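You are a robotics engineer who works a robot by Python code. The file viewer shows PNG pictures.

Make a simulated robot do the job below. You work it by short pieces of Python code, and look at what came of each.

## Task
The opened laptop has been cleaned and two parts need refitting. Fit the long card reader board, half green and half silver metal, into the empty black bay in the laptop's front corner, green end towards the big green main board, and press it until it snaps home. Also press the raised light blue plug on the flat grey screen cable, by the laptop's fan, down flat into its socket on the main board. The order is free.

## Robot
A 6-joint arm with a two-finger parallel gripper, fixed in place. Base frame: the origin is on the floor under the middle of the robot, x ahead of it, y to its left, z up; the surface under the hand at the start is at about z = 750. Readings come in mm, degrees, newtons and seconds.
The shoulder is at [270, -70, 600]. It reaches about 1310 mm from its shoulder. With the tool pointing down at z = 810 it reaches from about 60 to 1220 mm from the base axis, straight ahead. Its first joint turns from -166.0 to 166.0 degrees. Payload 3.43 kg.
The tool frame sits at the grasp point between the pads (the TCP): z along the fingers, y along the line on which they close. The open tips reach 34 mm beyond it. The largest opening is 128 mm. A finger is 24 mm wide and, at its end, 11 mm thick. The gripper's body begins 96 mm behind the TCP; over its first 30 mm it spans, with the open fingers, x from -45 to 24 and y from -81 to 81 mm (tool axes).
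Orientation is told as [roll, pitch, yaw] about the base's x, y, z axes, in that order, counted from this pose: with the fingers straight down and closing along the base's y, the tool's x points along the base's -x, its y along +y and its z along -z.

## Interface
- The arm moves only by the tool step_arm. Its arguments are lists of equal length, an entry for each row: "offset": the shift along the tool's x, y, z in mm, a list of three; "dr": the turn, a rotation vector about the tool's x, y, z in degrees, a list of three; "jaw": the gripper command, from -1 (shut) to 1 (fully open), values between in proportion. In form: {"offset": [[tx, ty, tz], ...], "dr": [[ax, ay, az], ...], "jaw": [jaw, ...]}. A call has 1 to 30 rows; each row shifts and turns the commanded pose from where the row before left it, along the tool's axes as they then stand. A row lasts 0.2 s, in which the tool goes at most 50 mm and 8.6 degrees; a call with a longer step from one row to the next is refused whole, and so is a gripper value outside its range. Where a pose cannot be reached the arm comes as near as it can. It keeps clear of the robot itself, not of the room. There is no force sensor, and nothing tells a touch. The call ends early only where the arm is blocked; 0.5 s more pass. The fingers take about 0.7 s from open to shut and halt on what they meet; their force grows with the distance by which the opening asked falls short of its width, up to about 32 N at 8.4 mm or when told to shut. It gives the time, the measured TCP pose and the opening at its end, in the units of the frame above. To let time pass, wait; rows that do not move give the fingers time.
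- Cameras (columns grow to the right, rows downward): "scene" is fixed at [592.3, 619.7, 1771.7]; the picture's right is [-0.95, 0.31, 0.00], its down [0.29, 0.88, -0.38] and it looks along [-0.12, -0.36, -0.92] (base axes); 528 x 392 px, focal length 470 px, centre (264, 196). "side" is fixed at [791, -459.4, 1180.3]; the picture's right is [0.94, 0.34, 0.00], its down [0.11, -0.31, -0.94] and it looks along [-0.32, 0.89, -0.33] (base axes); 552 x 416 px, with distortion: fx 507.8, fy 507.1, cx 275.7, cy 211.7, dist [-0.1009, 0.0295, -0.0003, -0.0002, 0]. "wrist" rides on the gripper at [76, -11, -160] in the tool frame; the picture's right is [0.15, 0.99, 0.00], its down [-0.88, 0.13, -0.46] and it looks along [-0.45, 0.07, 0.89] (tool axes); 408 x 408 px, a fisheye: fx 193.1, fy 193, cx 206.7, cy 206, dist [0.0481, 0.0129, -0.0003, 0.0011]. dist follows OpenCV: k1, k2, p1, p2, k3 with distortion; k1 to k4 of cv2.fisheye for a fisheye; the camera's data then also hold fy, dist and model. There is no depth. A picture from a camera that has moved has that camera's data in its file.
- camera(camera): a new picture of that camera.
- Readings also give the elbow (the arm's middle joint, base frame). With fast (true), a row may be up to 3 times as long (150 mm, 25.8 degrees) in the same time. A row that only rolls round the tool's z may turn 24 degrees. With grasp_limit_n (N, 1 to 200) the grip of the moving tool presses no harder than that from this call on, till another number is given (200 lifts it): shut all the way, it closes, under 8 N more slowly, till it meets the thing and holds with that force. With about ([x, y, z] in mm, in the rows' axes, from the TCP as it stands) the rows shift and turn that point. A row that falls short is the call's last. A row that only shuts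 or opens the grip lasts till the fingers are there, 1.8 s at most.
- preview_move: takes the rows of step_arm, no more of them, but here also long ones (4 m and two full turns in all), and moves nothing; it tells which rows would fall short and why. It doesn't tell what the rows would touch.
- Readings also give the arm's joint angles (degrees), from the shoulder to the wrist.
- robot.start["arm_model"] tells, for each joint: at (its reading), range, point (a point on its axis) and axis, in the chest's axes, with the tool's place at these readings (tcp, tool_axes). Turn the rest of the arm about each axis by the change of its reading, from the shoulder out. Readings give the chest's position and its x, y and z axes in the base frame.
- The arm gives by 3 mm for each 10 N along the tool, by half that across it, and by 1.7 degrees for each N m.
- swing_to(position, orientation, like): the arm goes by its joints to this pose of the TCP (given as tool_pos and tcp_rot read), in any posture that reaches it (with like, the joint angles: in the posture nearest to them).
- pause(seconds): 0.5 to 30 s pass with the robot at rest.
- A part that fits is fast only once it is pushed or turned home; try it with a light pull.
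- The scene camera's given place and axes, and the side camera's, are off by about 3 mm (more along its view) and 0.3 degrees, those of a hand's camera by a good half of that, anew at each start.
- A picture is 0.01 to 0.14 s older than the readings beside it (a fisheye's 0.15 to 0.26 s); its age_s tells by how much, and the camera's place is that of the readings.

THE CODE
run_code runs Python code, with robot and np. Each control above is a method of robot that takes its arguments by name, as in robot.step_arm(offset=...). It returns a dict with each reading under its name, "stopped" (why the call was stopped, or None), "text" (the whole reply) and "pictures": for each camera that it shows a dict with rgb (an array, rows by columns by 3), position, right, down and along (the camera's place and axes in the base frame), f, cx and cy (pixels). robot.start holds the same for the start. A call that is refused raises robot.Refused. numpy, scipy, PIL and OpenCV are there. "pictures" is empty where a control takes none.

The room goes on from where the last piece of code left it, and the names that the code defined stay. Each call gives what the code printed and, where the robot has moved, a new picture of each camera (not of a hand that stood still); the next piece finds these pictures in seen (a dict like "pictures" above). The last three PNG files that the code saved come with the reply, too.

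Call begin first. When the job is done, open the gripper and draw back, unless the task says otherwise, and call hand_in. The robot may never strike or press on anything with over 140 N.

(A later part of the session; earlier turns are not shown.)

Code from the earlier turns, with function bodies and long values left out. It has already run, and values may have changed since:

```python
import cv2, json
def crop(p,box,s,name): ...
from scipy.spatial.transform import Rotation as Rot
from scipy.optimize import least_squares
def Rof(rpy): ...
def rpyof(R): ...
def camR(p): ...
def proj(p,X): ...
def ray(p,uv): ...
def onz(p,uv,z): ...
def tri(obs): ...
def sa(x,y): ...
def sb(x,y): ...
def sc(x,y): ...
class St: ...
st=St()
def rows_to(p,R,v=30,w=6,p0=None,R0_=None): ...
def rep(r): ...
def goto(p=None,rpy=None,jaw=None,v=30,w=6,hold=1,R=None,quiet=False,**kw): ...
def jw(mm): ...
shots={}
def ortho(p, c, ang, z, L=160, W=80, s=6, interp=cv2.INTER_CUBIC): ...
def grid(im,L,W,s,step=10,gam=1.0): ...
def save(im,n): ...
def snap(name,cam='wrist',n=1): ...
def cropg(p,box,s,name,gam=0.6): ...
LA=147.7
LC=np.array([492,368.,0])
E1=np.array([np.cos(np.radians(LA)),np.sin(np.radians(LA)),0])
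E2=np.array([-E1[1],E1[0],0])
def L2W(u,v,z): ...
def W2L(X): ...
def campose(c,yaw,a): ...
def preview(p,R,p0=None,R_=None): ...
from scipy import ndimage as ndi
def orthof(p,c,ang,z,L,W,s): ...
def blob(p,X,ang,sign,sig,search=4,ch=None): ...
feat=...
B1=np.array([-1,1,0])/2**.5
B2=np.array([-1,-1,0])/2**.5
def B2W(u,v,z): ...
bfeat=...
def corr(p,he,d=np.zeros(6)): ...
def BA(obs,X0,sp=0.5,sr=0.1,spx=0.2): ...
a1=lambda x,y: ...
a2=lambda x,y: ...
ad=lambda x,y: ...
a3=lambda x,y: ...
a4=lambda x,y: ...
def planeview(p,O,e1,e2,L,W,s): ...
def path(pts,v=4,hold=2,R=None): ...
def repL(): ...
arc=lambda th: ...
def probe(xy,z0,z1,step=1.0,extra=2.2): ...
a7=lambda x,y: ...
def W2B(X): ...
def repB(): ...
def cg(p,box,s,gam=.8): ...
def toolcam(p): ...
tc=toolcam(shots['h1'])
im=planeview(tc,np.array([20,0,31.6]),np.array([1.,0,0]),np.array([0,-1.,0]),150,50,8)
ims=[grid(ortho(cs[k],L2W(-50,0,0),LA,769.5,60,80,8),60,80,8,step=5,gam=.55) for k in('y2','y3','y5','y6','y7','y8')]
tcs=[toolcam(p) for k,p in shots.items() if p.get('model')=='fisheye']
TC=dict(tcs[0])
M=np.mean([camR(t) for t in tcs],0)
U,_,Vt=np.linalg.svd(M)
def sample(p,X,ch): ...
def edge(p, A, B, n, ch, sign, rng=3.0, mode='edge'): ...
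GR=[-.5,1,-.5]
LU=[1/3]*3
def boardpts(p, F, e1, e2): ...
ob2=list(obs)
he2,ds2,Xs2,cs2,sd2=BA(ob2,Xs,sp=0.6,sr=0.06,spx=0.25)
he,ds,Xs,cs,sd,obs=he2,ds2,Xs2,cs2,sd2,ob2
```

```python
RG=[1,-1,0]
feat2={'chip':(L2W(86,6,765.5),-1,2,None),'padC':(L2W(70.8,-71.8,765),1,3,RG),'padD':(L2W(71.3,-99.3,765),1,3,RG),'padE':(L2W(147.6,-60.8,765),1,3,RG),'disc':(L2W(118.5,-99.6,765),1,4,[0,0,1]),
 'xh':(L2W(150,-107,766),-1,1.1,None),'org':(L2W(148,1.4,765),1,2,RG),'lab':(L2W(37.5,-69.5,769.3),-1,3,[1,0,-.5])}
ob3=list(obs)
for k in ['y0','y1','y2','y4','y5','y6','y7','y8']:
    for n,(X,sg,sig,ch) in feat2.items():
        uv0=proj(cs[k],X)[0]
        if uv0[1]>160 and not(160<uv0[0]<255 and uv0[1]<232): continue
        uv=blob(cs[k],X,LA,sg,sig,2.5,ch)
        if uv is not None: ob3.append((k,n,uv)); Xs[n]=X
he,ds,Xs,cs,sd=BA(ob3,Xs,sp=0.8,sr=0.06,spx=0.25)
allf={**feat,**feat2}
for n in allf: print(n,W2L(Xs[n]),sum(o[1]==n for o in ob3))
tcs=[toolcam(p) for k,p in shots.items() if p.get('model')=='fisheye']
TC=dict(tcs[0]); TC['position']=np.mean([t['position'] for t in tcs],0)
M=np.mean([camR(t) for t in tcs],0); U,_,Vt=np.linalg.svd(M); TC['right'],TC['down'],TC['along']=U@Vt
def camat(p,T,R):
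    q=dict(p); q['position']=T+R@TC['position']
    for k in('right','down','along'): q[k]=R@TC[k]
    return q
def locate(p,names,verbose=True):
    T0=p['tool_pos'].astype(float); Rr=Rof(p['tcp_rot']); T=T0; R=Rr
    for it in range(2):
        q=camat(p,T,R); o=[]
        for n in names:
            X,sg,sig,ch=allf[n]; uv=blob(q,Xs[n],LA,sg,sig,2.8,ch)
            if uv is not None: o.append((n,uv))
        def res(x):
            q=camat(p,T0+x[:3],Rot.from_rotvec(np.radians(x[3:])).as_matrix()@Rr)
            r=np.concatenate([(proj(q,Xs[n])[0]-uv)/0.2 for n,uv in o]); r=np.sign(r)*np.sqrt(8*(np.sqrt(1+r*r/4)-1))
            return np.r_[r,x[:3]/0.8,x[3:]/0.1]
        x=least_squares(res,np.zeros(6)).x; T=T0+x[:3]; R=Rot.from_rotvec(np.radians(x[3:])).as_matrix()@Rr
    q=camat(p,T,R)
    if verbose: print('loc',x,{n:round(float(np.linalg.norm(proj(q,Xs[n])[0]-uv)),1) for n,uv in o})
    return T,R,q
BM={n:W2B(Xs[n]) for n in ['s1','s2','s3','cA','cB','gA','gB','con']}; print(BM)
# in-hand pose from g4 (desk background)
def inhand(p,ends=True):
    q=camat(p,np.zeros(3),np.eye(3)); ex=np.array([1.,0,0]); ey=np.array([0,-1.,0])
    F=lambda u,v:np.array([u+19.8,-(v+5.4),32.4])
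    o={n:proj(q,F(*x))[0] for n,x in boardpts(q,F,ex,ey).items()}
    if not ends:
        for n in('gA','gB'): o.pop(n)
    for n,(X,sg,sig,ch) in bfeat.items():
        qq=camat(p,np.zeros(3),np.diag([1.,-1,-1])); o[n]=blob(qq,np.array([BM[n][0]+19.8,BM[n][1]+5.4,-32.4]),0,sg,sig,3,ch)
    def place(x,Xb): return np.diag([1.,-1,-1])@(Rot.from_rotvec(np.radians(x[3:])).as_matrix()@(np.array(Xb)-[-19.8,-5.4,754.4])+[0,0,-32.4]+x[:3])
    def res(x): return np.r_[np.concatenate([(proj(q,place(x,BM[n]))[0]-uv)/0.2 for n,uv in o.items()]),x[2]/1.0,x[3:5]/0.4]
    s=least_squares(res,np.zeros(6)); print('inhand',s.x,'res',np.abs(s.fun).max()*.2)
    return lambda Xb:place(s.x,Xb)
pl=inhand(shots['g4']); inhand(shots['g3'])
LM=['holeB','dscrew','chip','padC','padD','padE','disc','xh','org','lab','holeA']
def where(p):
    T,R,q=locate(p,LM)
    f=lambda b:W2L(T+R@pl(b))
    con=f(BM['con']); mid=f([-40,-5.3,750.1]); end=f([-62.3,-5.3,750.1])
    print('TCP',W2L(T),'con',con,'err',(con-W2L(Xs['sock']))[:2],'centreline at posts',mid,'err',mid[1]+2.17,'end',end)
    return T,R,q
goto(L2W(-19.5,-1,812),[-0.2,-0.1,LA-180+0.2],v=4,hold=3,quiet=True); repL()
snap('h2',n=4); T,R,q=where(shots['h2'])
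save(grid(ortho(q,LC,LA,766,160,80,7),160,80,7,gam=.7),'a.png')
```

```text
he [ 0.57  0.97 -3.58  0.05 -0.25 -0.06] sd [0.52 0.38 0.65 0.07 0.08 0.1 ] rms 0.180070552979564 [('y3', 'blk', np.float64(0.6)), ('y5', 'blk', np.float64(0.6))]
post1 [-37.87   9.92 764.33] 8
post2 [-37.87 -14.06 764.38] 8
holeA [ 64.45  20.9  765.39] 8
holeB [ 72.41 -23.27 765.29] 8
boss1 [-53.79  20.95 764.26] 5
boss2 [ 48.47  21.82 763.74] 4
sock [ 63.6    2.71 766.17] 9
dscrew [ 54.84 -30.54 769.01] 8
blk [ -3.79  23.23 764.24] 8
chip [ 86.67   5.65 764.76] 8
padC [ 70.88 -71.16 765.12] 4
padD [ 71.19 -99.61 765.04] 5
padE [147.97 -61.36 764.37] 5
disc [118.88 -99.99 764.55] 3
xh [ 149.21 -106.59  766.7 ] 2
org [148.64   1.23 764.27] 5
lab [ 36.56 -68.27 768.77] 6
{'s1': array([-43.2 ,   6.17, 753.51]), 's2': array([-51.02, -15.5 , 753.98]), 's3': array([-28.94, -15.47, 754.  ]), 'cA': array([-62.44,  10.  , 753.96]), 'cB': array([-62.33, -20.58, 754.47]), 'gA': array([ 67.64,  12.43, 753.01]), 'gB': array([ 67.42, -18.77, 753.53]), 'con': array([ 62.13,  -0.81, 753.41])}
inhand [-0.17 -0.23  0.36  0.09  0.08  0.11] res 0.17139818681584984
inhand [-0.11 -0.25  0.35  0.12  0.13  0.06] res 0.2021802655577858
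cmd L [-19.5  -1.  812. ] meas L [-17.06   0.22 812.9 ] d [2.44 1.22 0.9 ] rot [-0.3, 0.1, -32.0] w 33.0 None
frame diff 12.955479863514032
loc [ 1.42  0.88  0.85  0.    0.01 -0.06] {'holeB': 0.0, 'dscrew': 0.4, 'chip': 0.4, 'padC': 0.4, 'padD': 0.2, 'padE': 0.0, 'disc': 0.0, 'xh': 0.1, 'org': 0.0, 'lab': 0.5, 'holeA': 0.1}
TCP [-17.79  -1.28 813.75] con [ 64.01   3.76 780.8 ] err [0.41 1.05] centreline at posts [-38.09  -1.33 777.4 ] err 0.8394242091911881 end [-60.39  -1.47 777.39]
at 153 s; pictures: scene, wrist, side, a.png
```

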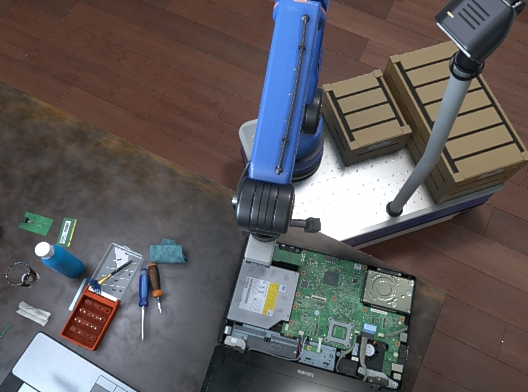

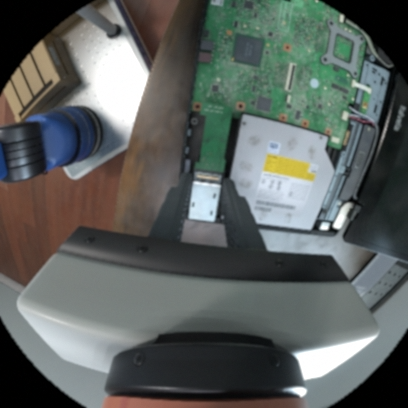

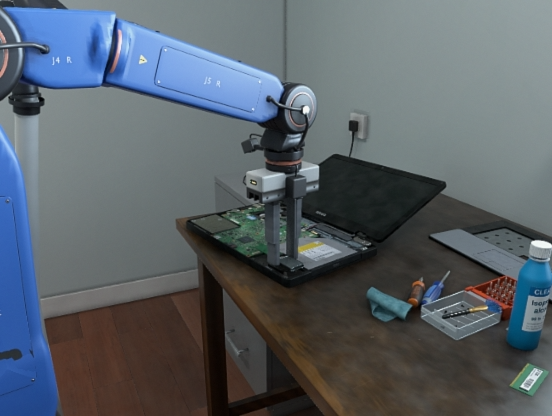

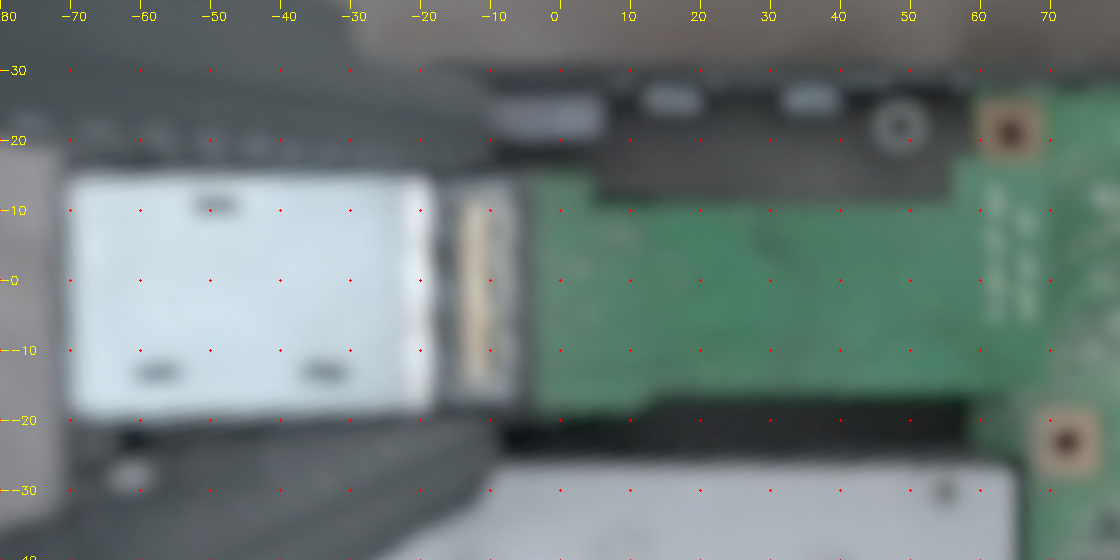

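```python
goto(L2W(-19.5,-2.0,808.5),v=2,hold=2,quiet=True); repL()
goto(L2W(-19.5,-2.0,805.5),v=2,hold=4,quiet=True); repL()
snap('h3',n=4); T,R,q=where(shots['h3'])
save(grid(ortho(q,LC,LA,770,160,80,7),160,80,7,gam=.7),'a.png')
d=snap('sd',cam='side',n=3); cropg(d,(245,235,325,295),12,'b.png',gam=0.55)
```

```text
cmd L [-19.5  -2.  808.5] meas L [-17.87  -1.48 809.  ] d [1.63 0.52 0.5 ] rot [-0.3, 0.1, -32.0] w 33.0 None
cmd L [-19.5  -2.  805.5] meas L [-16.59  -2.21 807.  ] d [ 2.91 -0.21  1.5 ] rot [-0.3, 0.1, -32.0] w 33.0 None
frame diff 4.079783016147635
loc [ 1.26 -0.9   0.76 -0.02  0.02 -0.03] {'holeB': 0.1, 'dscrew': 0.3, 'chip': 0.2, 'padC': 0.4, 'padD': 0.3, 'padE': 0.0, 'disc': 0.1, 'xh': 0.1, 'org': 0.1, 'lab': 0.6, 'holeA': 0.1}
TCP [-18.13  -2.12 807.76] con [ 63.66   2.98 774.8 ] err [0.06 0.27] centreline at posts [-38.44  -2.16 771.41] err 0.006162109534766813 end [-60.74  -2.31 771.4 ]
frame diff 0.8000365802675585
at 155 s; pictures: scene, wrist, side, a.png, b.png
```

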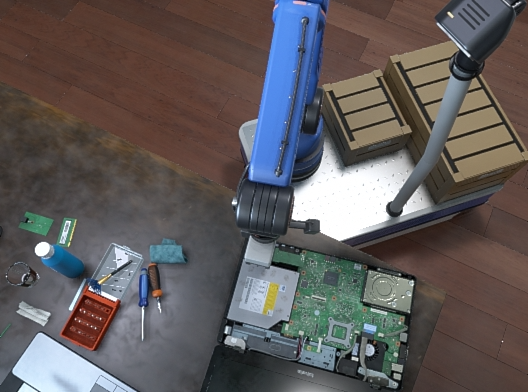

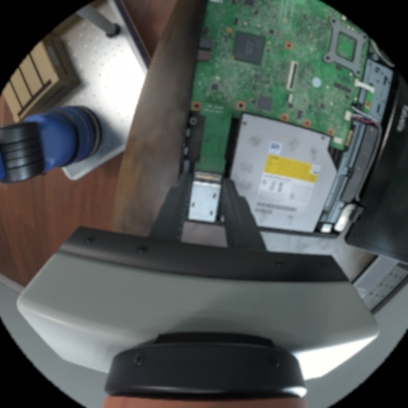

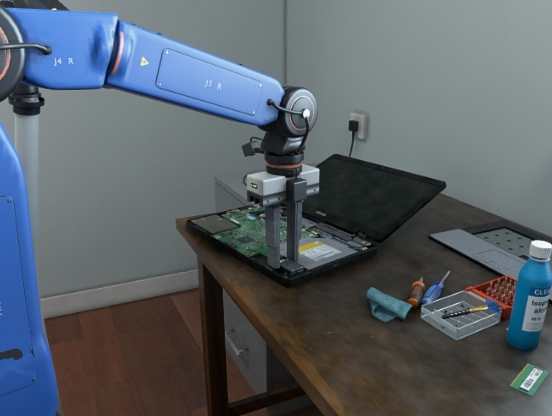

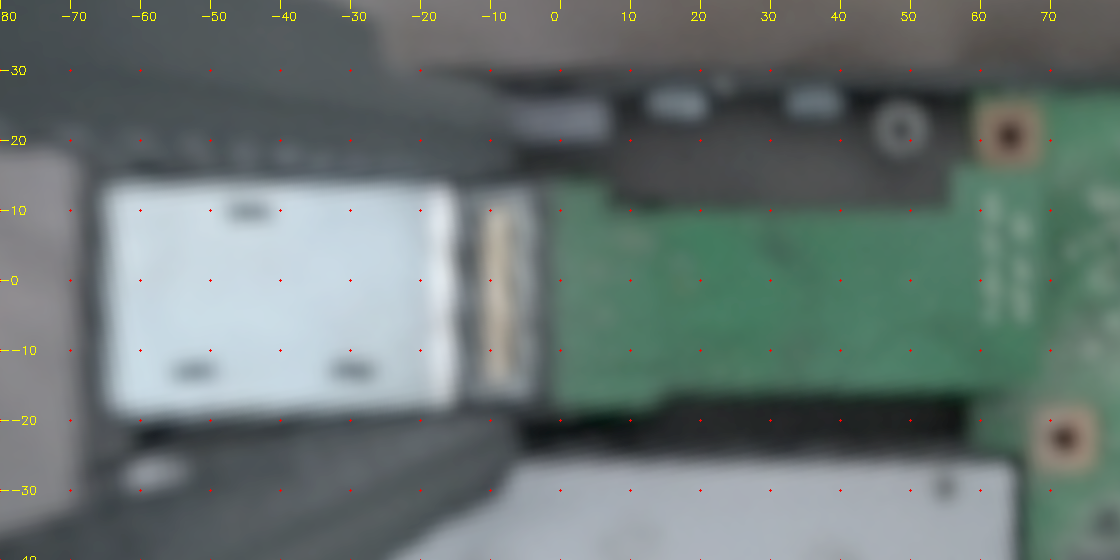

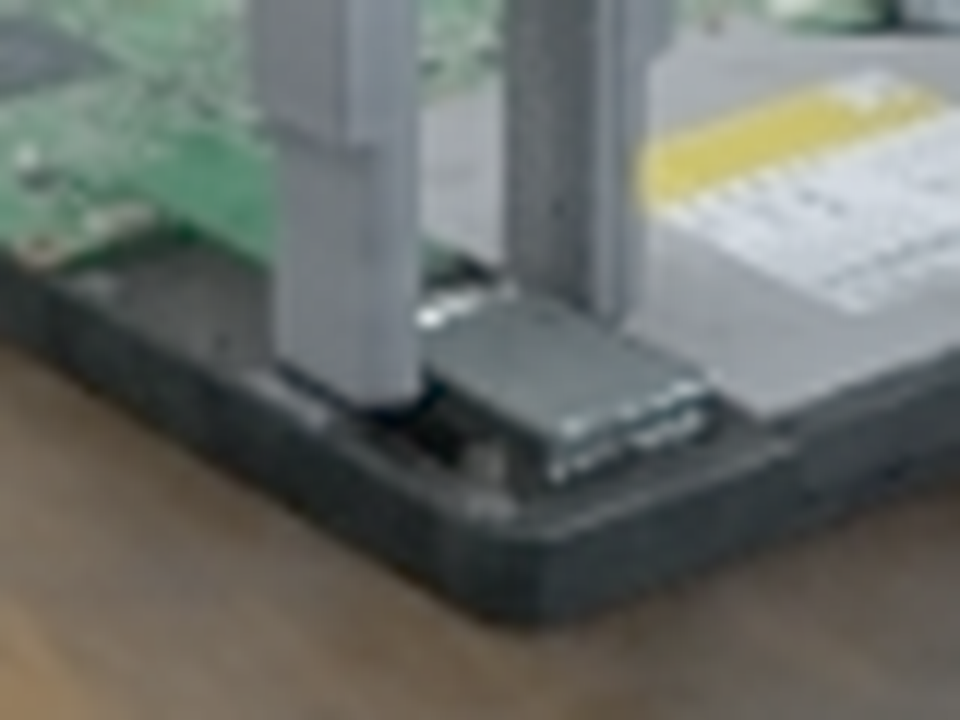

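```python
for i,z in enumerate((804,802.7,801.7,800.9)):
    goto(L2W(-19.0,-2.1,z),v=1.5,hold=3,quiet=True); repL()
    snap('h4',n=3); T,R,q=where(shots['h4']); inhand(shots['h4'],ends=False)
save(grid(ortho(q,LC,LA,770,160,80,7),160,80,7,gam=.7),'a.png')
d=snap('sd',cam='side',n=3); cropg(d,(245,235,325,295),12,'b.png',gam=0.55)
```

```text
cmd L [-19.   -2.1 804. ] meas L [-18.48  -1.27 804.4 ] d [0.52 0.83 0.4 ] rot [-0.3, 0.1, -32.0] w 33.0 None
frame diff 3.1258310105087785
loc [-0.18  1.08  1.2   0.01  0.05 -0.02] {'holeB': 0.0, 'dscrew': 0.4, 'chip': 0.4, 'padC': 0.4, 'padD': 0.3, 'padE': 0.1, 'disc': 0.1, 'xh': 0.1, 'org': 0.1, 'lab': 0.4, 'holeA': 0.1}
TCP [-17.75  -2.08 805.6 ] con [ 64.06   3.04 772.71] err [0.47 0.33] centreline at posts [-38.03  -2.14 769.24] err 0.03051245555204929 end [-60.33  -2.29 769.21]
inhand [-0.13 -0.34  0.58  0.12  0.17  0.07] res 0.5975558430750141
cmd L [-19.   -2.1 802.7] meas L [-17.65  -1.46 804.8 ] d [1.35 0.64 2.1 ] rot [-0.3, 0.1, -32.0] w 33.0 None
frame diff 9.315657839933358
loc [ 0.68 -0.06 -0.1  -0.04  0.01 -0.06] {'holeB': 0.1, 'dscrew': 0.4, 'chip': 0.2, 'padC': 0.4, 'padD': 0.3, 'padE': 0.0, 'disc': 0.1, 'xh': 0.1, 'org': 0.1, 'lab': 0.4, 'holeA': 0.1}
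TCP [-18.26  -1.77 804.7 ] con [ 63.52   3.3  771.73] err [-0.08  0.59] centreline at posts [-38.58  -1.8  768.36] err 0.37466415122179875 end [-60.88  -1.93 768.36]
inhand [-0.08 -0.34  0.67  0.12  0.17  0.07] res 0.5916324205875867
cmd L [-19.   -2.1 801.7] meas L [-17.5   -2.07 804.  ] d [1.5  0.03 2.3 ] rot [-0.2, 0.1, -32.0] w 33.0 None
frame diff 3.6869573401255926
loc [-0.16 -0.23  0.56 -0.04  0.02 -0.02] {'holeB': 0.1, 'dscrew': 0.5, 'chip': 0.2, 'padC': 0.4, 'padD': 0.3, 'padE': 0.0, 'disc': 0.1, 'xh': 0.1, 'org': 0.0, 'lab': 0.7, 'holeA': 0.2}
TCP [-17.49  -1.79 804.56] con [ 64.3    3.28 771.59] err [0.7  0.57] centreline at posts [-37.8   -1.89 768.21] err 0.2759642925414294 end [-60.1   -2.05 768.21]
inhand [-0.09 -0.34  0.66  0.14  0.17 -0.  ] res 0.55940671995549
cmd L [-19.   -2.1 800.9] meas L [-17.84  -2.29 803.9 ] d [ 1.16 -0.19  3.  ] rot [-0.2, 0.2, -32.0] w 33.0 None
frame diff 1.8345848551839037
loc [-0.2  -0.2   0.32 -0.04  0.03  0.04] {'holeB': 0.1, 'dscrew': 0.4, 'chip': 0.2, 'padC': 0.4, 'padD': 0.3, 'padE': 0.0, 'disc': 0.1, 'xh': 0.1, 'org': 0.1, 'lab': 0.7, 'holeA': 0.1}
TCP [-17.77  -2.01 804.22] con [ 64.07   3.15 771.4 ] err [0.47 0.44] centreline at posts [-38.02  -2.13 767.84] err 0.0447009963187579 end [-60.32  -2.3  767.79]
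inhand [-0.04 -0.33  0.74  0.12  0.17  0.03] res 0.613707912843438
frame diff 0.8002223848011891
at 159 s; pictures: scene, wrist, side, a.png, b.png
```

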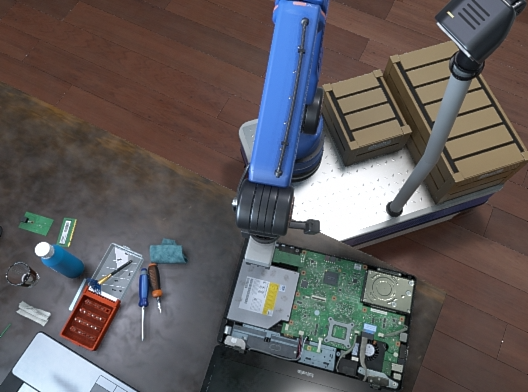

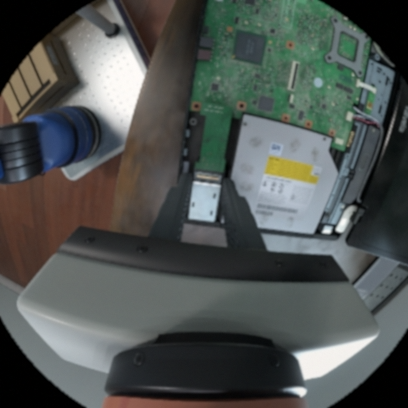

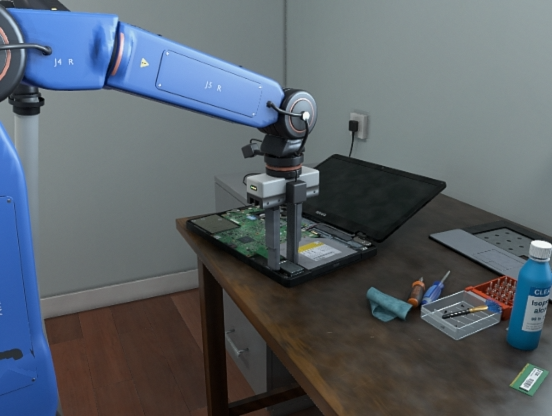

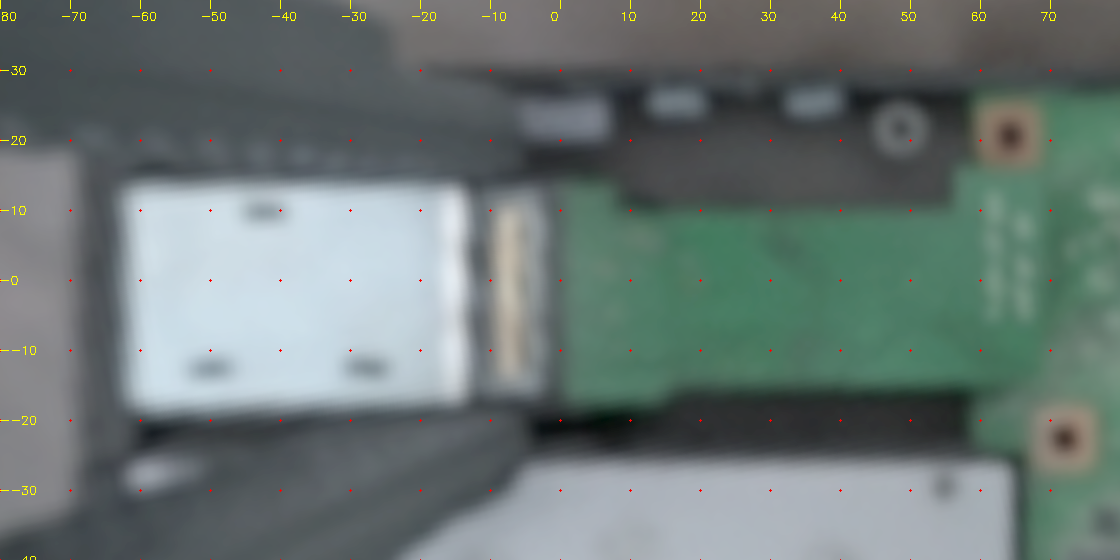

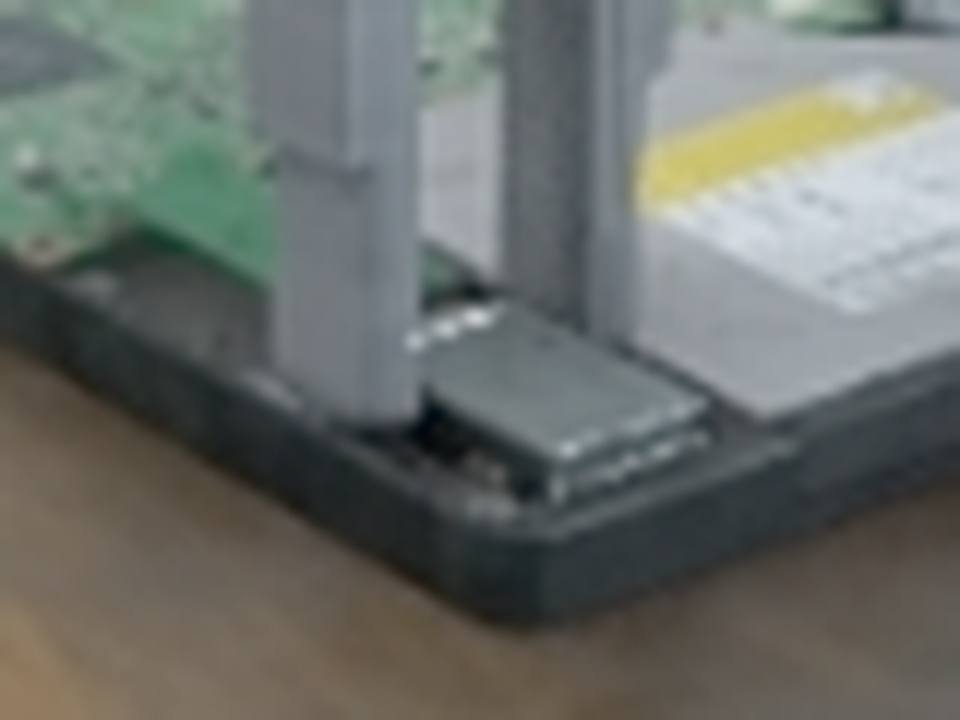

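```python
goto(L2W(-19.0,-2.2,802.6),v=1,hold=3,quiet=True); repL()
snap('h5',n=3); T,R,q=where(shots['h5'])
st.jaw=jw(38.5)
r=robot.step_arm(offset=[[0,0,0]]*6,dr=[[0,0,0]]*6,jaw=[st.jaw]*6); st.last=r; repL()
snap('h6',n=3); 
d=snap('sd',cam='side',n=3); cropg(d,(245,235,325,295),12,'b.png',gam=0.55)
goto(L2W(-19.0,-2.2,815),v=3,hold=3,quiet=True); repL()
snap('h7',n=4); T,R,q=locate(shots['h7'],LM)
save(grid(ortho(q,LC,LA,769.3,160,80,7),160,80,7,step=5,gam=.7),'a.png')
```

```text
cmd L [-19.   -2.2 802.6] meas L [-17.41  -1.66 804.  ] d [1.59 0.54 1.4 ] rot [-0.3, 0.1, -32.0] w 33.0 None
frame diff 3.0467708733820325
loc [ 0.4   0.65  0.51 -0.02  0.03 -0.02] {'holeB': 0.2, 'dscrew': 0.6, 'chip': 0.2, 'padC': 0.4, 'padD': 0.3, 'padE': 0.1, 'disc': 0.1, 'xh': 0.1, 'org': 0.1, 'lab': 0.6, 'holeA': 0.1}
TCP [-17.4   -2.42 804.51] con [ 64.4    2.71 771.57] err [ 0.8 -0. ] centreline at posts [-37.7   -2.47 768.17] err -0.29711044646114004 end [-60.    -2.62 768.15]
cmd L [-19.   -2.2 802.6] meas L [-17.22  -3.08 805.1 ] d [ 1.78 -0.88  2.5 ] rot [-0.3, -0.2, -32.1] w 38.5 None
frame diff 1.841258970908625
frame diff 0.7994080383686362
cmd L [-19.   -2.2 815. ] meas L [-16.75  -1.95 815.8 ] d [2.25 0.25 0.8 ] rot [-0.3, -0.2, -32.1] w 38.5 None
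frame diff 0.787061066256568
loc [ 0.2  -0.16  1.12  0.    0.03  0.05] {'holeB': 0.2, 'dscrew': 0.7, 'chip': 0.3, 'padC': 0.4, 'padD': 0.3, 'padE': 0.1, 'disc': 0.1, 'xh': 0.1, 'org': 0.1, 'lab': 0.7, 'holeA': 0.1}
at 164 s; pictures: scene, wrist, side, b.png, a.png
```

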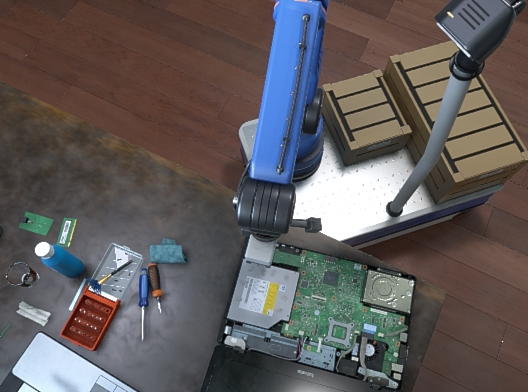

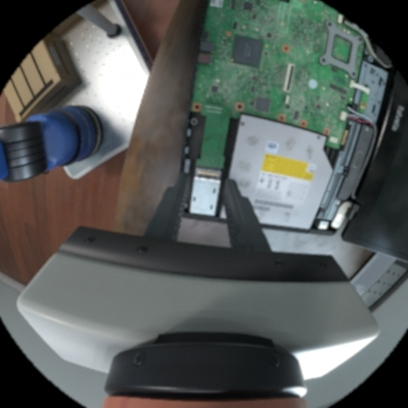

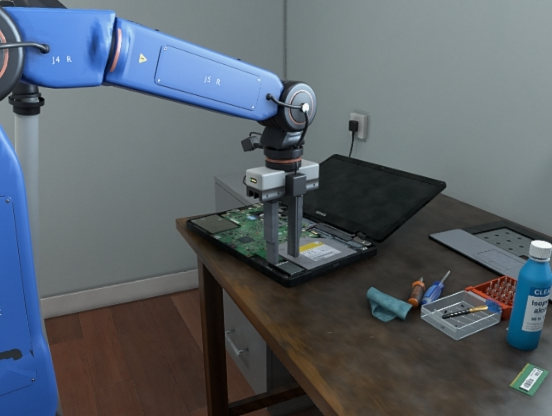

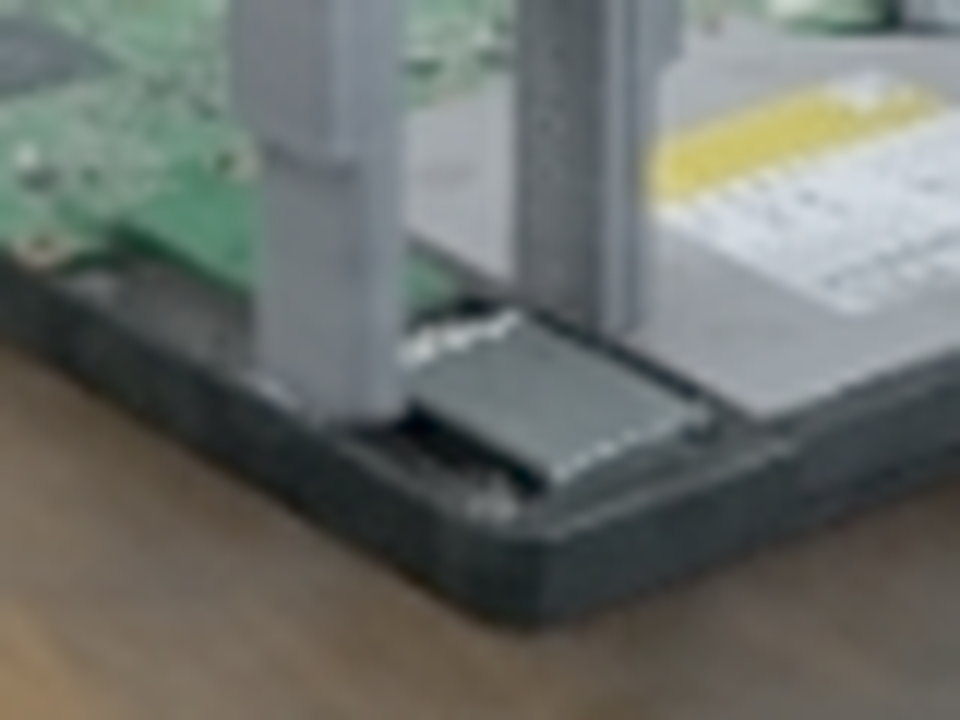

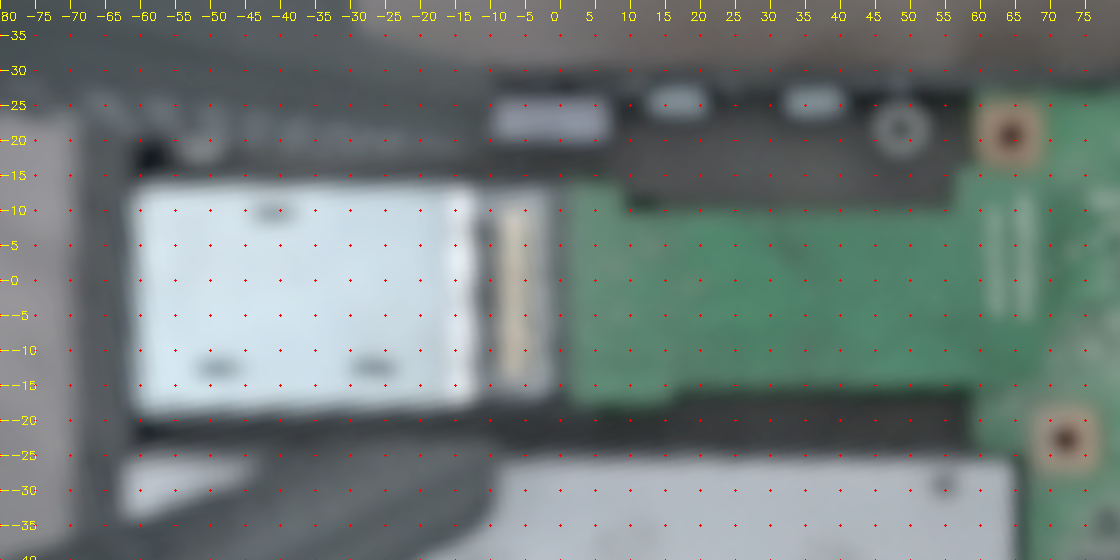

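```python
goto(L2W(-19,-2,870),v=15,quiet=True)
goto(L2W(0,-40,890),[0,0,LA-90],w=8,jaw=-1,grasp_limit_n=200)
goto(L2W(0,-60,825),hold=3); snap('k7',n=4)
goto(L2W(0,-60,880))
p,R,low=campose(L2W(-30,75,872),LA-90,50)
goto(p+[0,0,50],R=R); goto(p,v=20,hold=3); snap('k5',n=4)
cropg(shots['k5'],(130,0,380,170),5,'a.png')
p,R,low=campose(L2W(40,85,872),LA-90,50)
goto(p,v=20,hold=3); snap('k6',n=4)
cropg(shots['k6'],(70,0,320,170),5,'b.png')
```

```text
t 168.4 pos [511.4, 401.5, 892.9] rot [-0.2, 0.2, 58.0] w 0.0 | meas-cmd [-1.97 -0.31  2.9 ] stop None
t 169.7 pos [522.1, 418.7, 825.8] rot [-0.2, 0.0, 57.7] w 0.0 | meas-cmd [-1.96 -0.02  0.8 ] stop None
frame diff 1.7516600185825963
t 170.5 pos [522.1, 419.5, 882.2] rot [-0.2, -0.1, 57.7] w 0.0 | meas-cmd [-1.96  0.78  2.2 ] stop None
t 172.8 pos [556.6, 438.3, 878.8] rot [0.3, -50.1, 57.7] w 0.0 | meas-cmd [-2.98 -1.05  1.43] stop None
t 174.1 pos [557.7, 439.5, 830.0] rot [0.3, -50.1, 57.7] w 0.0 | meas-cmd [-1.88  0.15  2.63] stop None
frame diff 4.277923955529924
t 175.6 pos [494.2, 469.5, 828.7] rot [0.3, -50.1, 57.7] w 0.0 | meas-cmd [-0.87  1.2   1.33] stop None
frame diff 3.924321975522235
at 176 s; pictures: scene, wrist, side, a.png, b.png
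```

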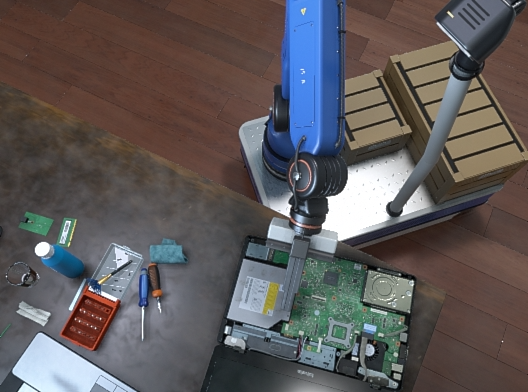

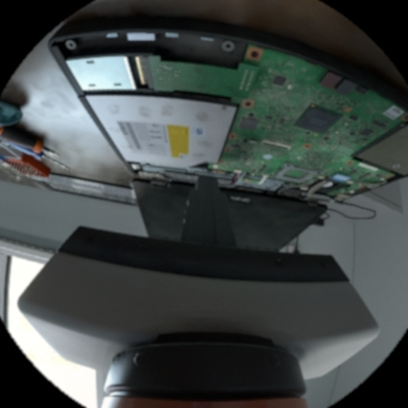

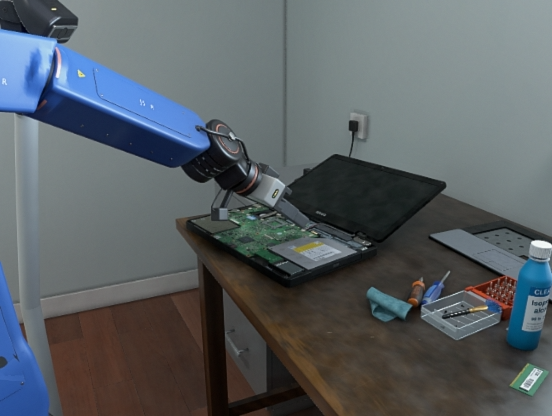

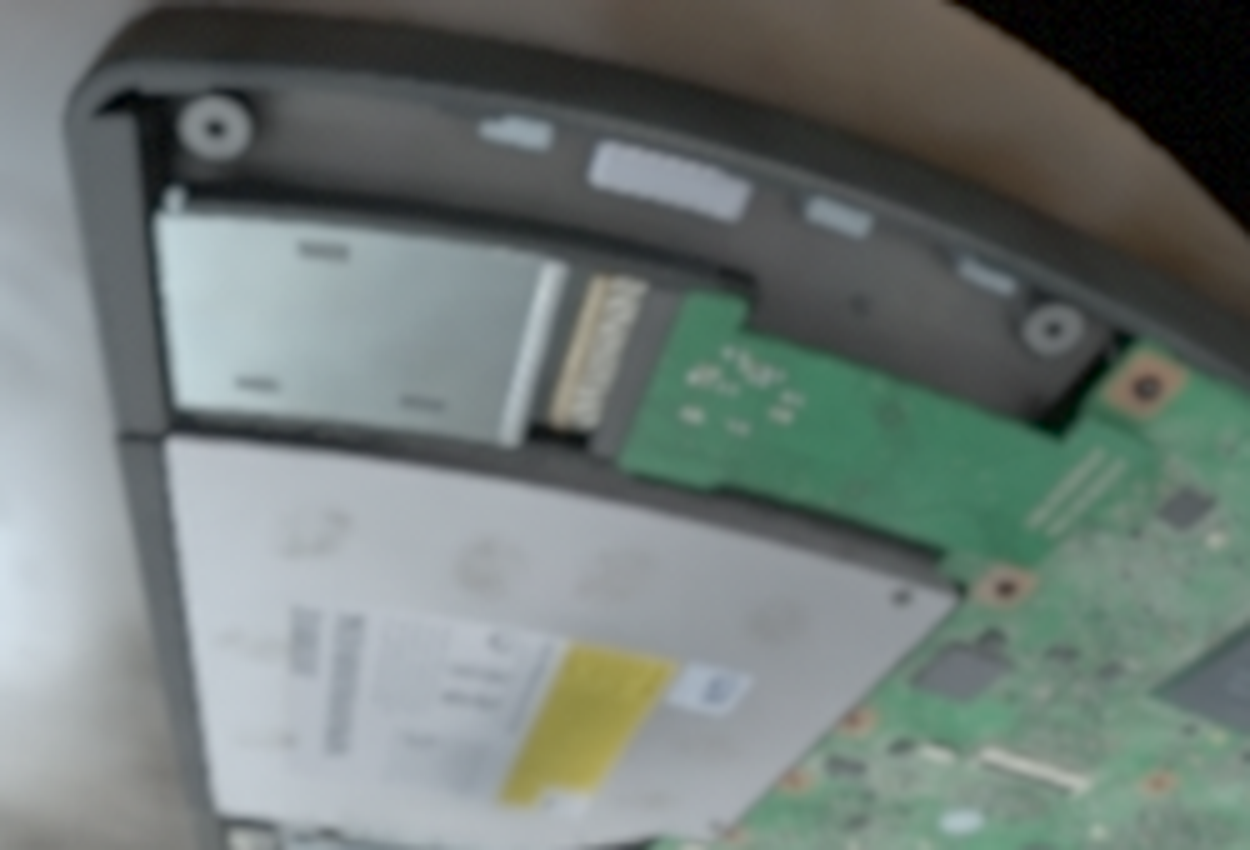

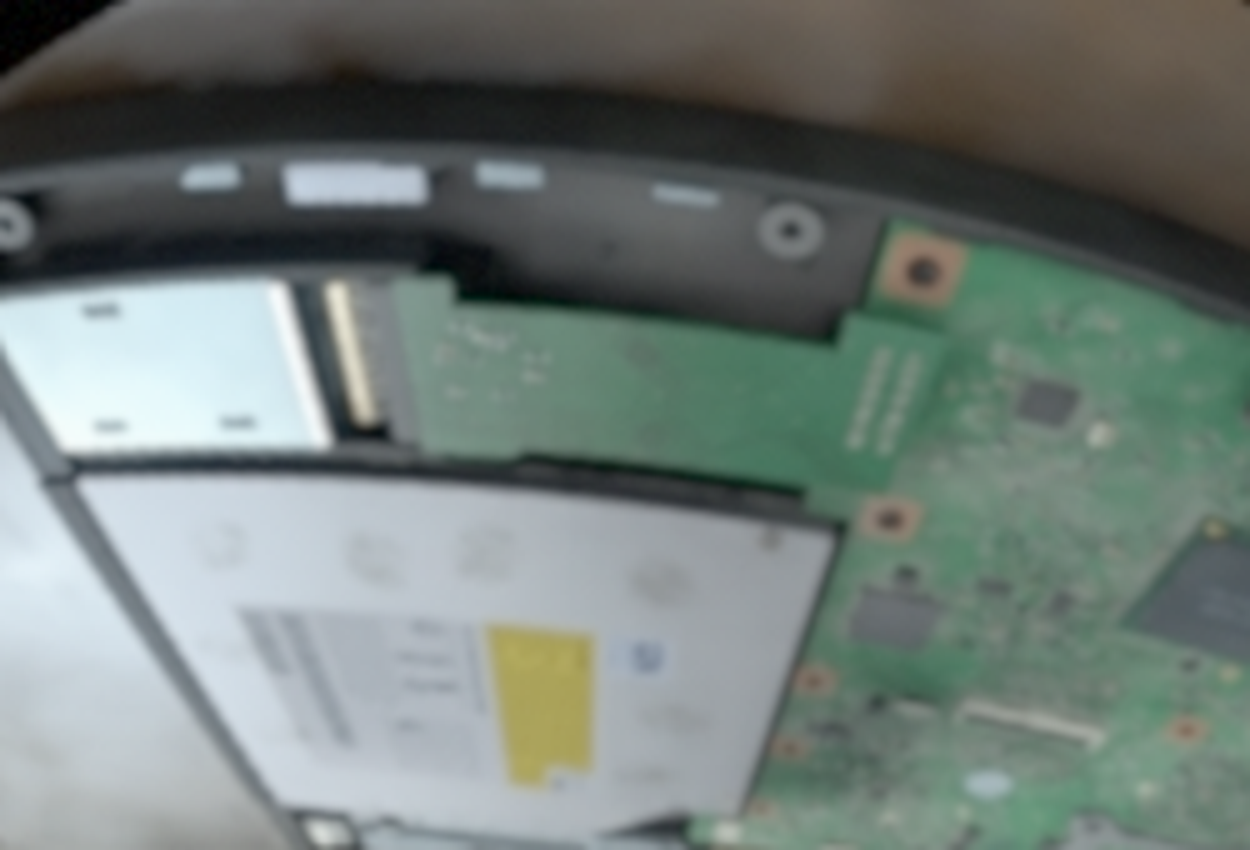

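```python
LM2=['holeA','holeB','dscrew','chip','padC','padD','org','boss1','boss2','blk']
def measure(keys,z0=770):
    O={}
    for k in keys:
        p=shots[k]; names=[n for n in LM2 if not(k.startswith('h') and n in('boss1','blk'))]
        T,R,q=locate(p,names,verbose=False); p['q']=q
        for n,(X,sg,sig,ch) in bfeat.items():
            uv=blob(q,L2W(BM[n][0]+2.2,BM[n][1]+3.3,z0),LA,sg,sig,3,ch)
            if uv is not None: O.setdefault(n,[]).append((q,uv))
        F=lambda u,v:L2W(u,v,z0-.5)
        r1=62.2+edge(q,F(62.2,-3),F(62.2,9),E1,[1,0,0],1,2,'ridge'); r2=66.4+edge(q,F(66.4,-3),F(66.4,9),E1,[1,0,0],1,2,'ridge')
        vn=10+edge(q,F(40,10),F(54,10),E2,GR,-1); vn2=10+edge(q,F(14,10),F(28,10),E2,GR,-1)
        un=56.5+edge(q,F(56.5,12),F(56.5,15),E1,GR,1)
        O.setdefault('con_u',[]).append((q,proj(q,F((r1+r2)/2,vn-7))[0]))
        O.setdefault('notch',[]).append((q,proj(q,F(un,vn))[0]))
    out={}
    for n,o in O.items():
        X,e=tri(o); out[n]=W2L(X); print(n,W2L(X),np.abs(e).max())
    return out
m0=measure(['h7','k7','k5','k6'])
```

```text
s1 [-40.29   9.15 770.31] 0.2
s2 [-48.06 -12.54 770.47] 0.2
s3 [-26.16 -12.39 770.31] 0.2
con_u [ 64.43   2.87 769.82] 0.4
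notch [ 56.61   9.73 769.44] 0.1
at 176 s; pictures: none, as the robot has not moved
```

```python
goto(st.p+[0,0,60],quiet=True)
goto(L2W(0,-40,890),[0,0,LA-90],w=8,quiet=True)
goto(L2W(-2,-2,870),[-0.1,0.1,LA-180],w=8,quiet=True)
goto(L2W(-2,-2,815),v=15,quiet=True); repL()
path([L2W(-2,-2,806)],v=3,hold=2)
for z in np.arange(804.5,792,-1.25):
    r=path([L2W(-2,-2,z)],v=2,hold=2)
    if r['stopped'] or r['tool_pos'][2]-z>1.3+8.5: break
snap('q1',n=3); T,R,q=locate(shots['q1'],LM); print(W2L(T))
save(grid(ortho(q,LC,LA,769.3,160,80,7),160,80,7,step=5,gam=.7),'a.png')
d=snap('sd',cam='side',n=3); cropg(d,(245,235,325,295),12,'b.png',gam=0.55)
```

```text
cmd L [ -2.  -2. 815.] meas L [  0.85  -1.35 815.5 ] d [2.85 0.65 0.5 ] rot [0.1, -0.1, -32.3] w 0.0 None
cmd L [ -2.  -2. 806.] meas L [  0.44  -2.56 806.7 ] d [ 2.44 -0.56  0.7 ] rot [0.1, -0.1, -32.3] w 0.0 None
cmd L [ -2.   -2.  804.5] meas L [  0.02  -1.53 806.1 ] d [2.02 0.47 1.6 ] rot [0.1, -0.1, -32.3] w 0.0 None
cmd L [ -2.    -2.   803.25] meas L [ -0.01  -1.66 806.2 ] d [1.99 0.34 2.95] rot [0.1, -0.1, -32.3] w 0.0 None
cmd L [ -2.  -2. 802.] meas L [ -0.01  -1.66 806.2 ] d [1.99 0.34 4.2 ] rot [0.1, -0.1, -32.3] w 0.0 None
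cmd L [ -2.    -2.   800.75] meas L [ -0.01  -1.66 806.2 ] d [1.99 0.34 5.45] rot [0.1, 0.0, -32.3] w 0.0 None
cmd L [ -2.   -2.  799.5] meas L [ -0.07  -1.58 806.2 ] d [1.93 0.42 6.7 ] rot [0.2, 0.0, -32.3] w 0.0 None
cmd L [ -2.    -2.   798.25] meas L [ -0.01  -1.66 806.2 ] d [1.99 0.34 7.95] rot [0.1, 0.0, -32.3] w 0.0 None
cmd L [ -2.  -2. 797.] meas L [ -0.07  -1.58 806.2 ] d [1.93 0.42 9.2 ] rot [0.2, 0.0, -32.3] w 0.0 None
cmd L [ -2.    -2.   795.75] meas L [ -0.07  -1.58 806.2 ] d [ 1.93  0.42 10.45] rot [0.4, 0.0, -32.2] w 0.0 None
frame diff 4.056520729206715
loc [ 0.54 -0.37 -0.26 -0.08  0.    0.02] {'holeB': 0.1, 'dscrew': 0.7, 'chip': 0.3, 'padC': 0.5, 'padD': 0.4, 'padE': 0.0, 'disc': 0.1, 'xh': 0.1, 'org': 0.1, 'lab': 0.8, 'holeA': 0.0}
[ -0.72  -1.56 805.94]
frame diff 0.7993078781122259
at 189 s; pictures: scene, wrist, side, a.png, b.png
```

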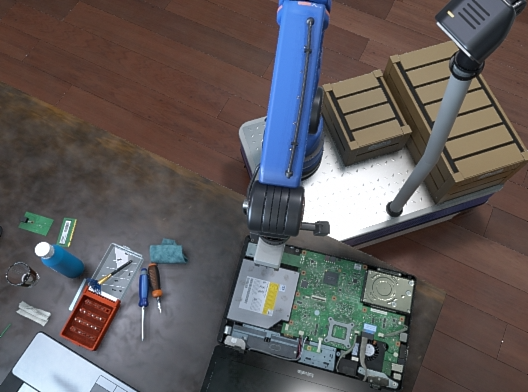

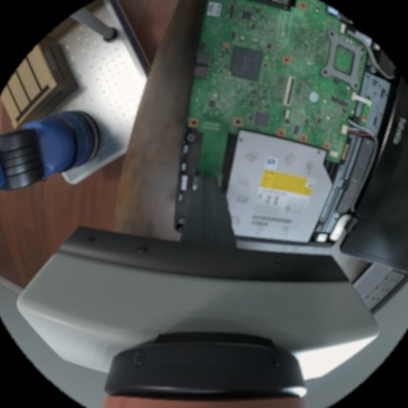

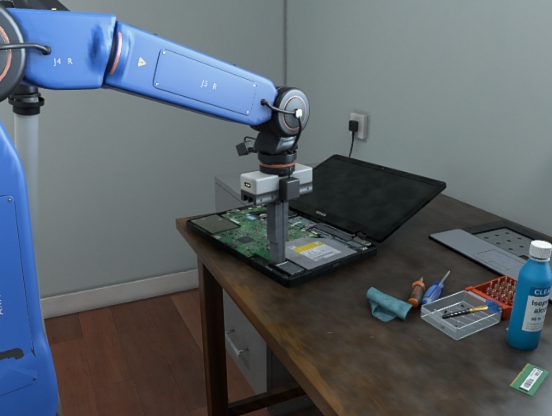

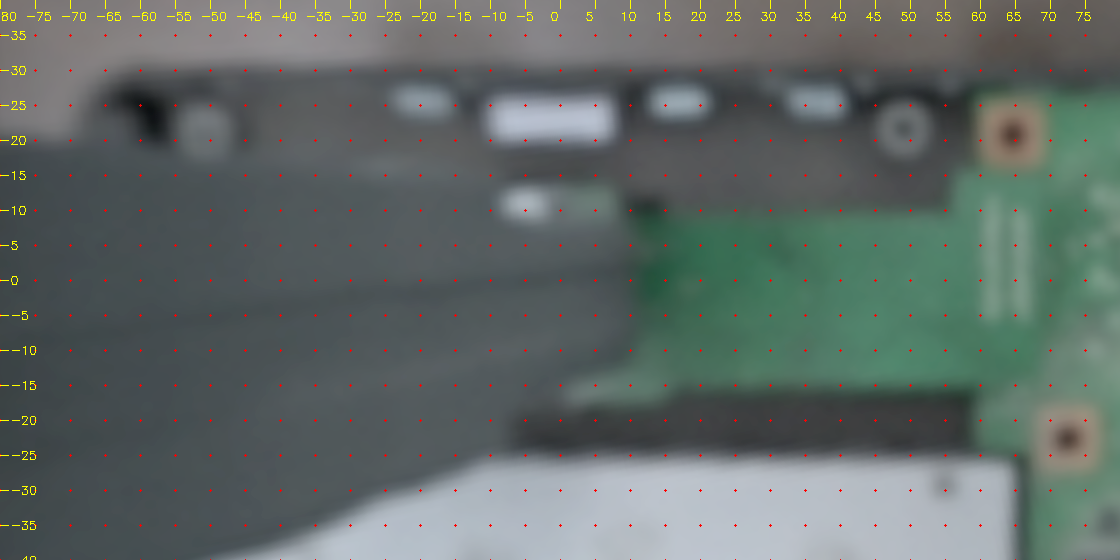

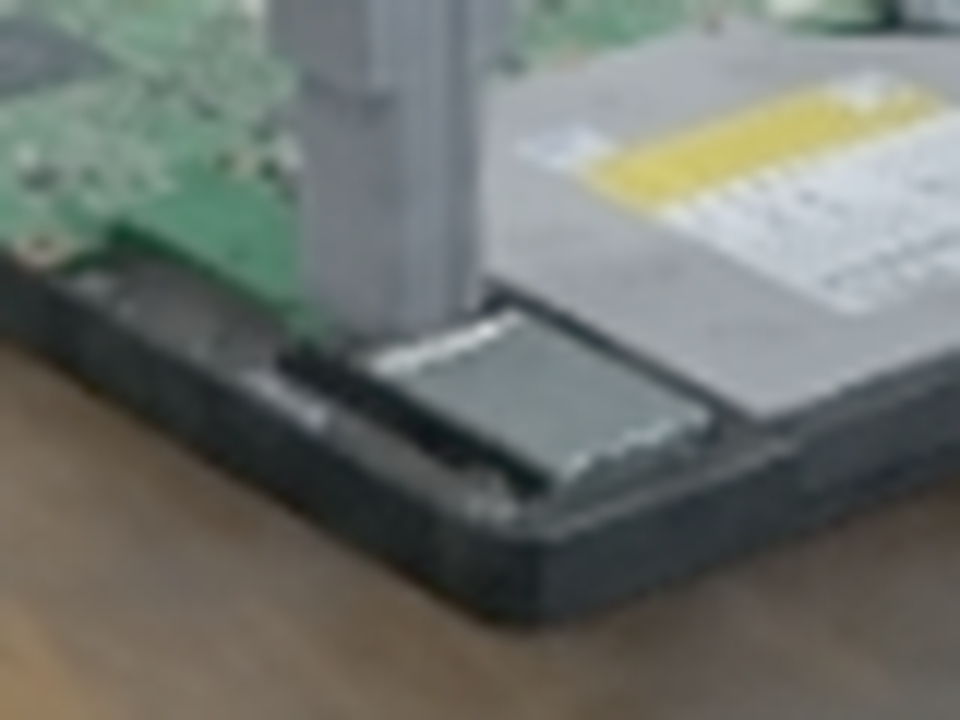

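```python
path([L2W(-2,-2,806),L2W(-2,-2,815)],v=3,hold=1)
goto(L2W(-75,-2,822),v=15,hold=3,quiet=True)
snap('h8',n=4); T,R,q=locate(shots['h8'],LM)
im1=grid(ortho(q,LC,LA,769.8,160,60,7),160,60,7,step=5,gam=.7)
im0=grid(ortho(shots['h7']['q'],LC,LA,769.8,160,60,7),160,60,7,step=5,gam=.7)
save(np.vstack([im0,im1]),'a.png')
goto(L2W(53,0,815),v=15,quiet=True); repL()
path([L2W(53,0,806.5)],v=3,hold=2)
for z in np.arange(805,792,-1.25):
    r=path([L2W(53,0,z)],v=2,hold=2)
    if r['stopped'] or r['tool_pos'][2]-z>1.3+8.5: break
snap('q2',n=3); T,R,q=locate(shots['q2'],['chip','padC','padD','padE','disc','xh','org','lab']); print(W2L(T))
d=snap('sd',cam='side',n=3); cropg(d,(245,235,325,295),12,'b.png',gam=0.55)
```

```text
cmd L [ -2.  -2. 815.] meas L [  0.17  -2.14 816.5 ] d [ 2.17 -0.14  1.5 ] rot [0.1, -0.1, -32.2] w 0.0 None
frame diff 1.4714112360630527
loc [0.33 0.87 0.69 0.   0.02 0.04] {'holeB': 0.1, 'dscrew': 0.7, 'chip': 0.1, 'padC': 0.4, 'padD': 0.2, 'disc': 0.0, 'lab': 0.7, 'holeA': 0.1}
cmd L [ 53.   0. 815.] meas L [ 53.06   1.96 817.  ] d [0.06 1.96 2.  ] rot [0.1, -0.1, -32.2] w 0.0 None
cmd L [ 53.    0.  806.5] meas L [ 54.45  -0.24 809.  ] d [ 1.45 -0.24  2.5 ] rot [0.1, -0.1, -32.2] w 0.0 None
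cmd L [ 53.   0. 805.] meas L [ 52.89   1.49 807.2 ] d [-0.11  1.49  2.2 ] rot [0.1, -0.1, -32.2] w 0.0 None
cmd L [ 53.     0.   803.75] meas L [ 53.32   1.18 806.7 ] d [0.32 1.18 2.95] rot [0.1, -0.1, -32.2] w 0.0 None
cmd L [ 53.    0.  802.5] meas L [ 54.77  -0.75 804.6 ] d [ 1.77 -0.75  2.1 ] rot [0.1, -0.1, -32.2] w 0.0 None
cmd L [ 53.     0.   801.25] meas L [ 54.64  -0.72 804.6 ] d [ 1.64 -0.72  3.35] rot [0.2, 0.0, -32.2] w 0.0 None
cmd L [ 53.   0. 800.] meas L [ 54.61  -0.85 804.6 ] d [ 1.61 -0.85  4.6 ] rot [-0.1, 0.2, -32.2] w 0.0 None
cmd L [ 53.     0.   798.75] meas L [ 54.64  -0.72 804.5 ] d [ 1.64 -0.72  5.75] rot [0.2, 0.1, -32.2] w 0.0 None
cmd L [ 53.    0.  797.5] meas L [ 54.64  -0.72 804.5 ] d [ 1.64 -0.72  7.  ] rot [0.3, 0.1, -32.2] w 0.0 None
cmd L [ 53.     0.   796.25] meas L [ 54.64  -0.72 804.4 ] d [ 1.64 -0.72  8.15] rot [0.3, 0.1, -32.2] w 0.0 None
cmd L [ 53.   0. 795.] meas L [ 54.64  -0.72 804.4 ] d [ 1.64 -0.72  9.4 ] rot [0.3, 0.1, -32.2] w 0.0 None
cmd L [ 53.     0.   793.75] meas L [ 54.69  -0.8  804.4 ] d [ 1.69 -0.8  10.65] rot [0.2, 0.1, -32.2] w 0.0 None
frame diff 4.123824570677944
loc [-0.83 -0.69  0.72  0.01 -0.01 -0.08] {'chip': 0.4, 'padC': 0.2, 'padD': 0.3, 'padE': 0.1, 'disc': 0.0, 'xh': 0.1, 'org': 0.1, 'lab': 0.6}
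[ 55.02   0.22 805.12]
frame diff 0.8014751138052768
at 203 s; pictures: scene, wrist, side, a.png, b.png
```

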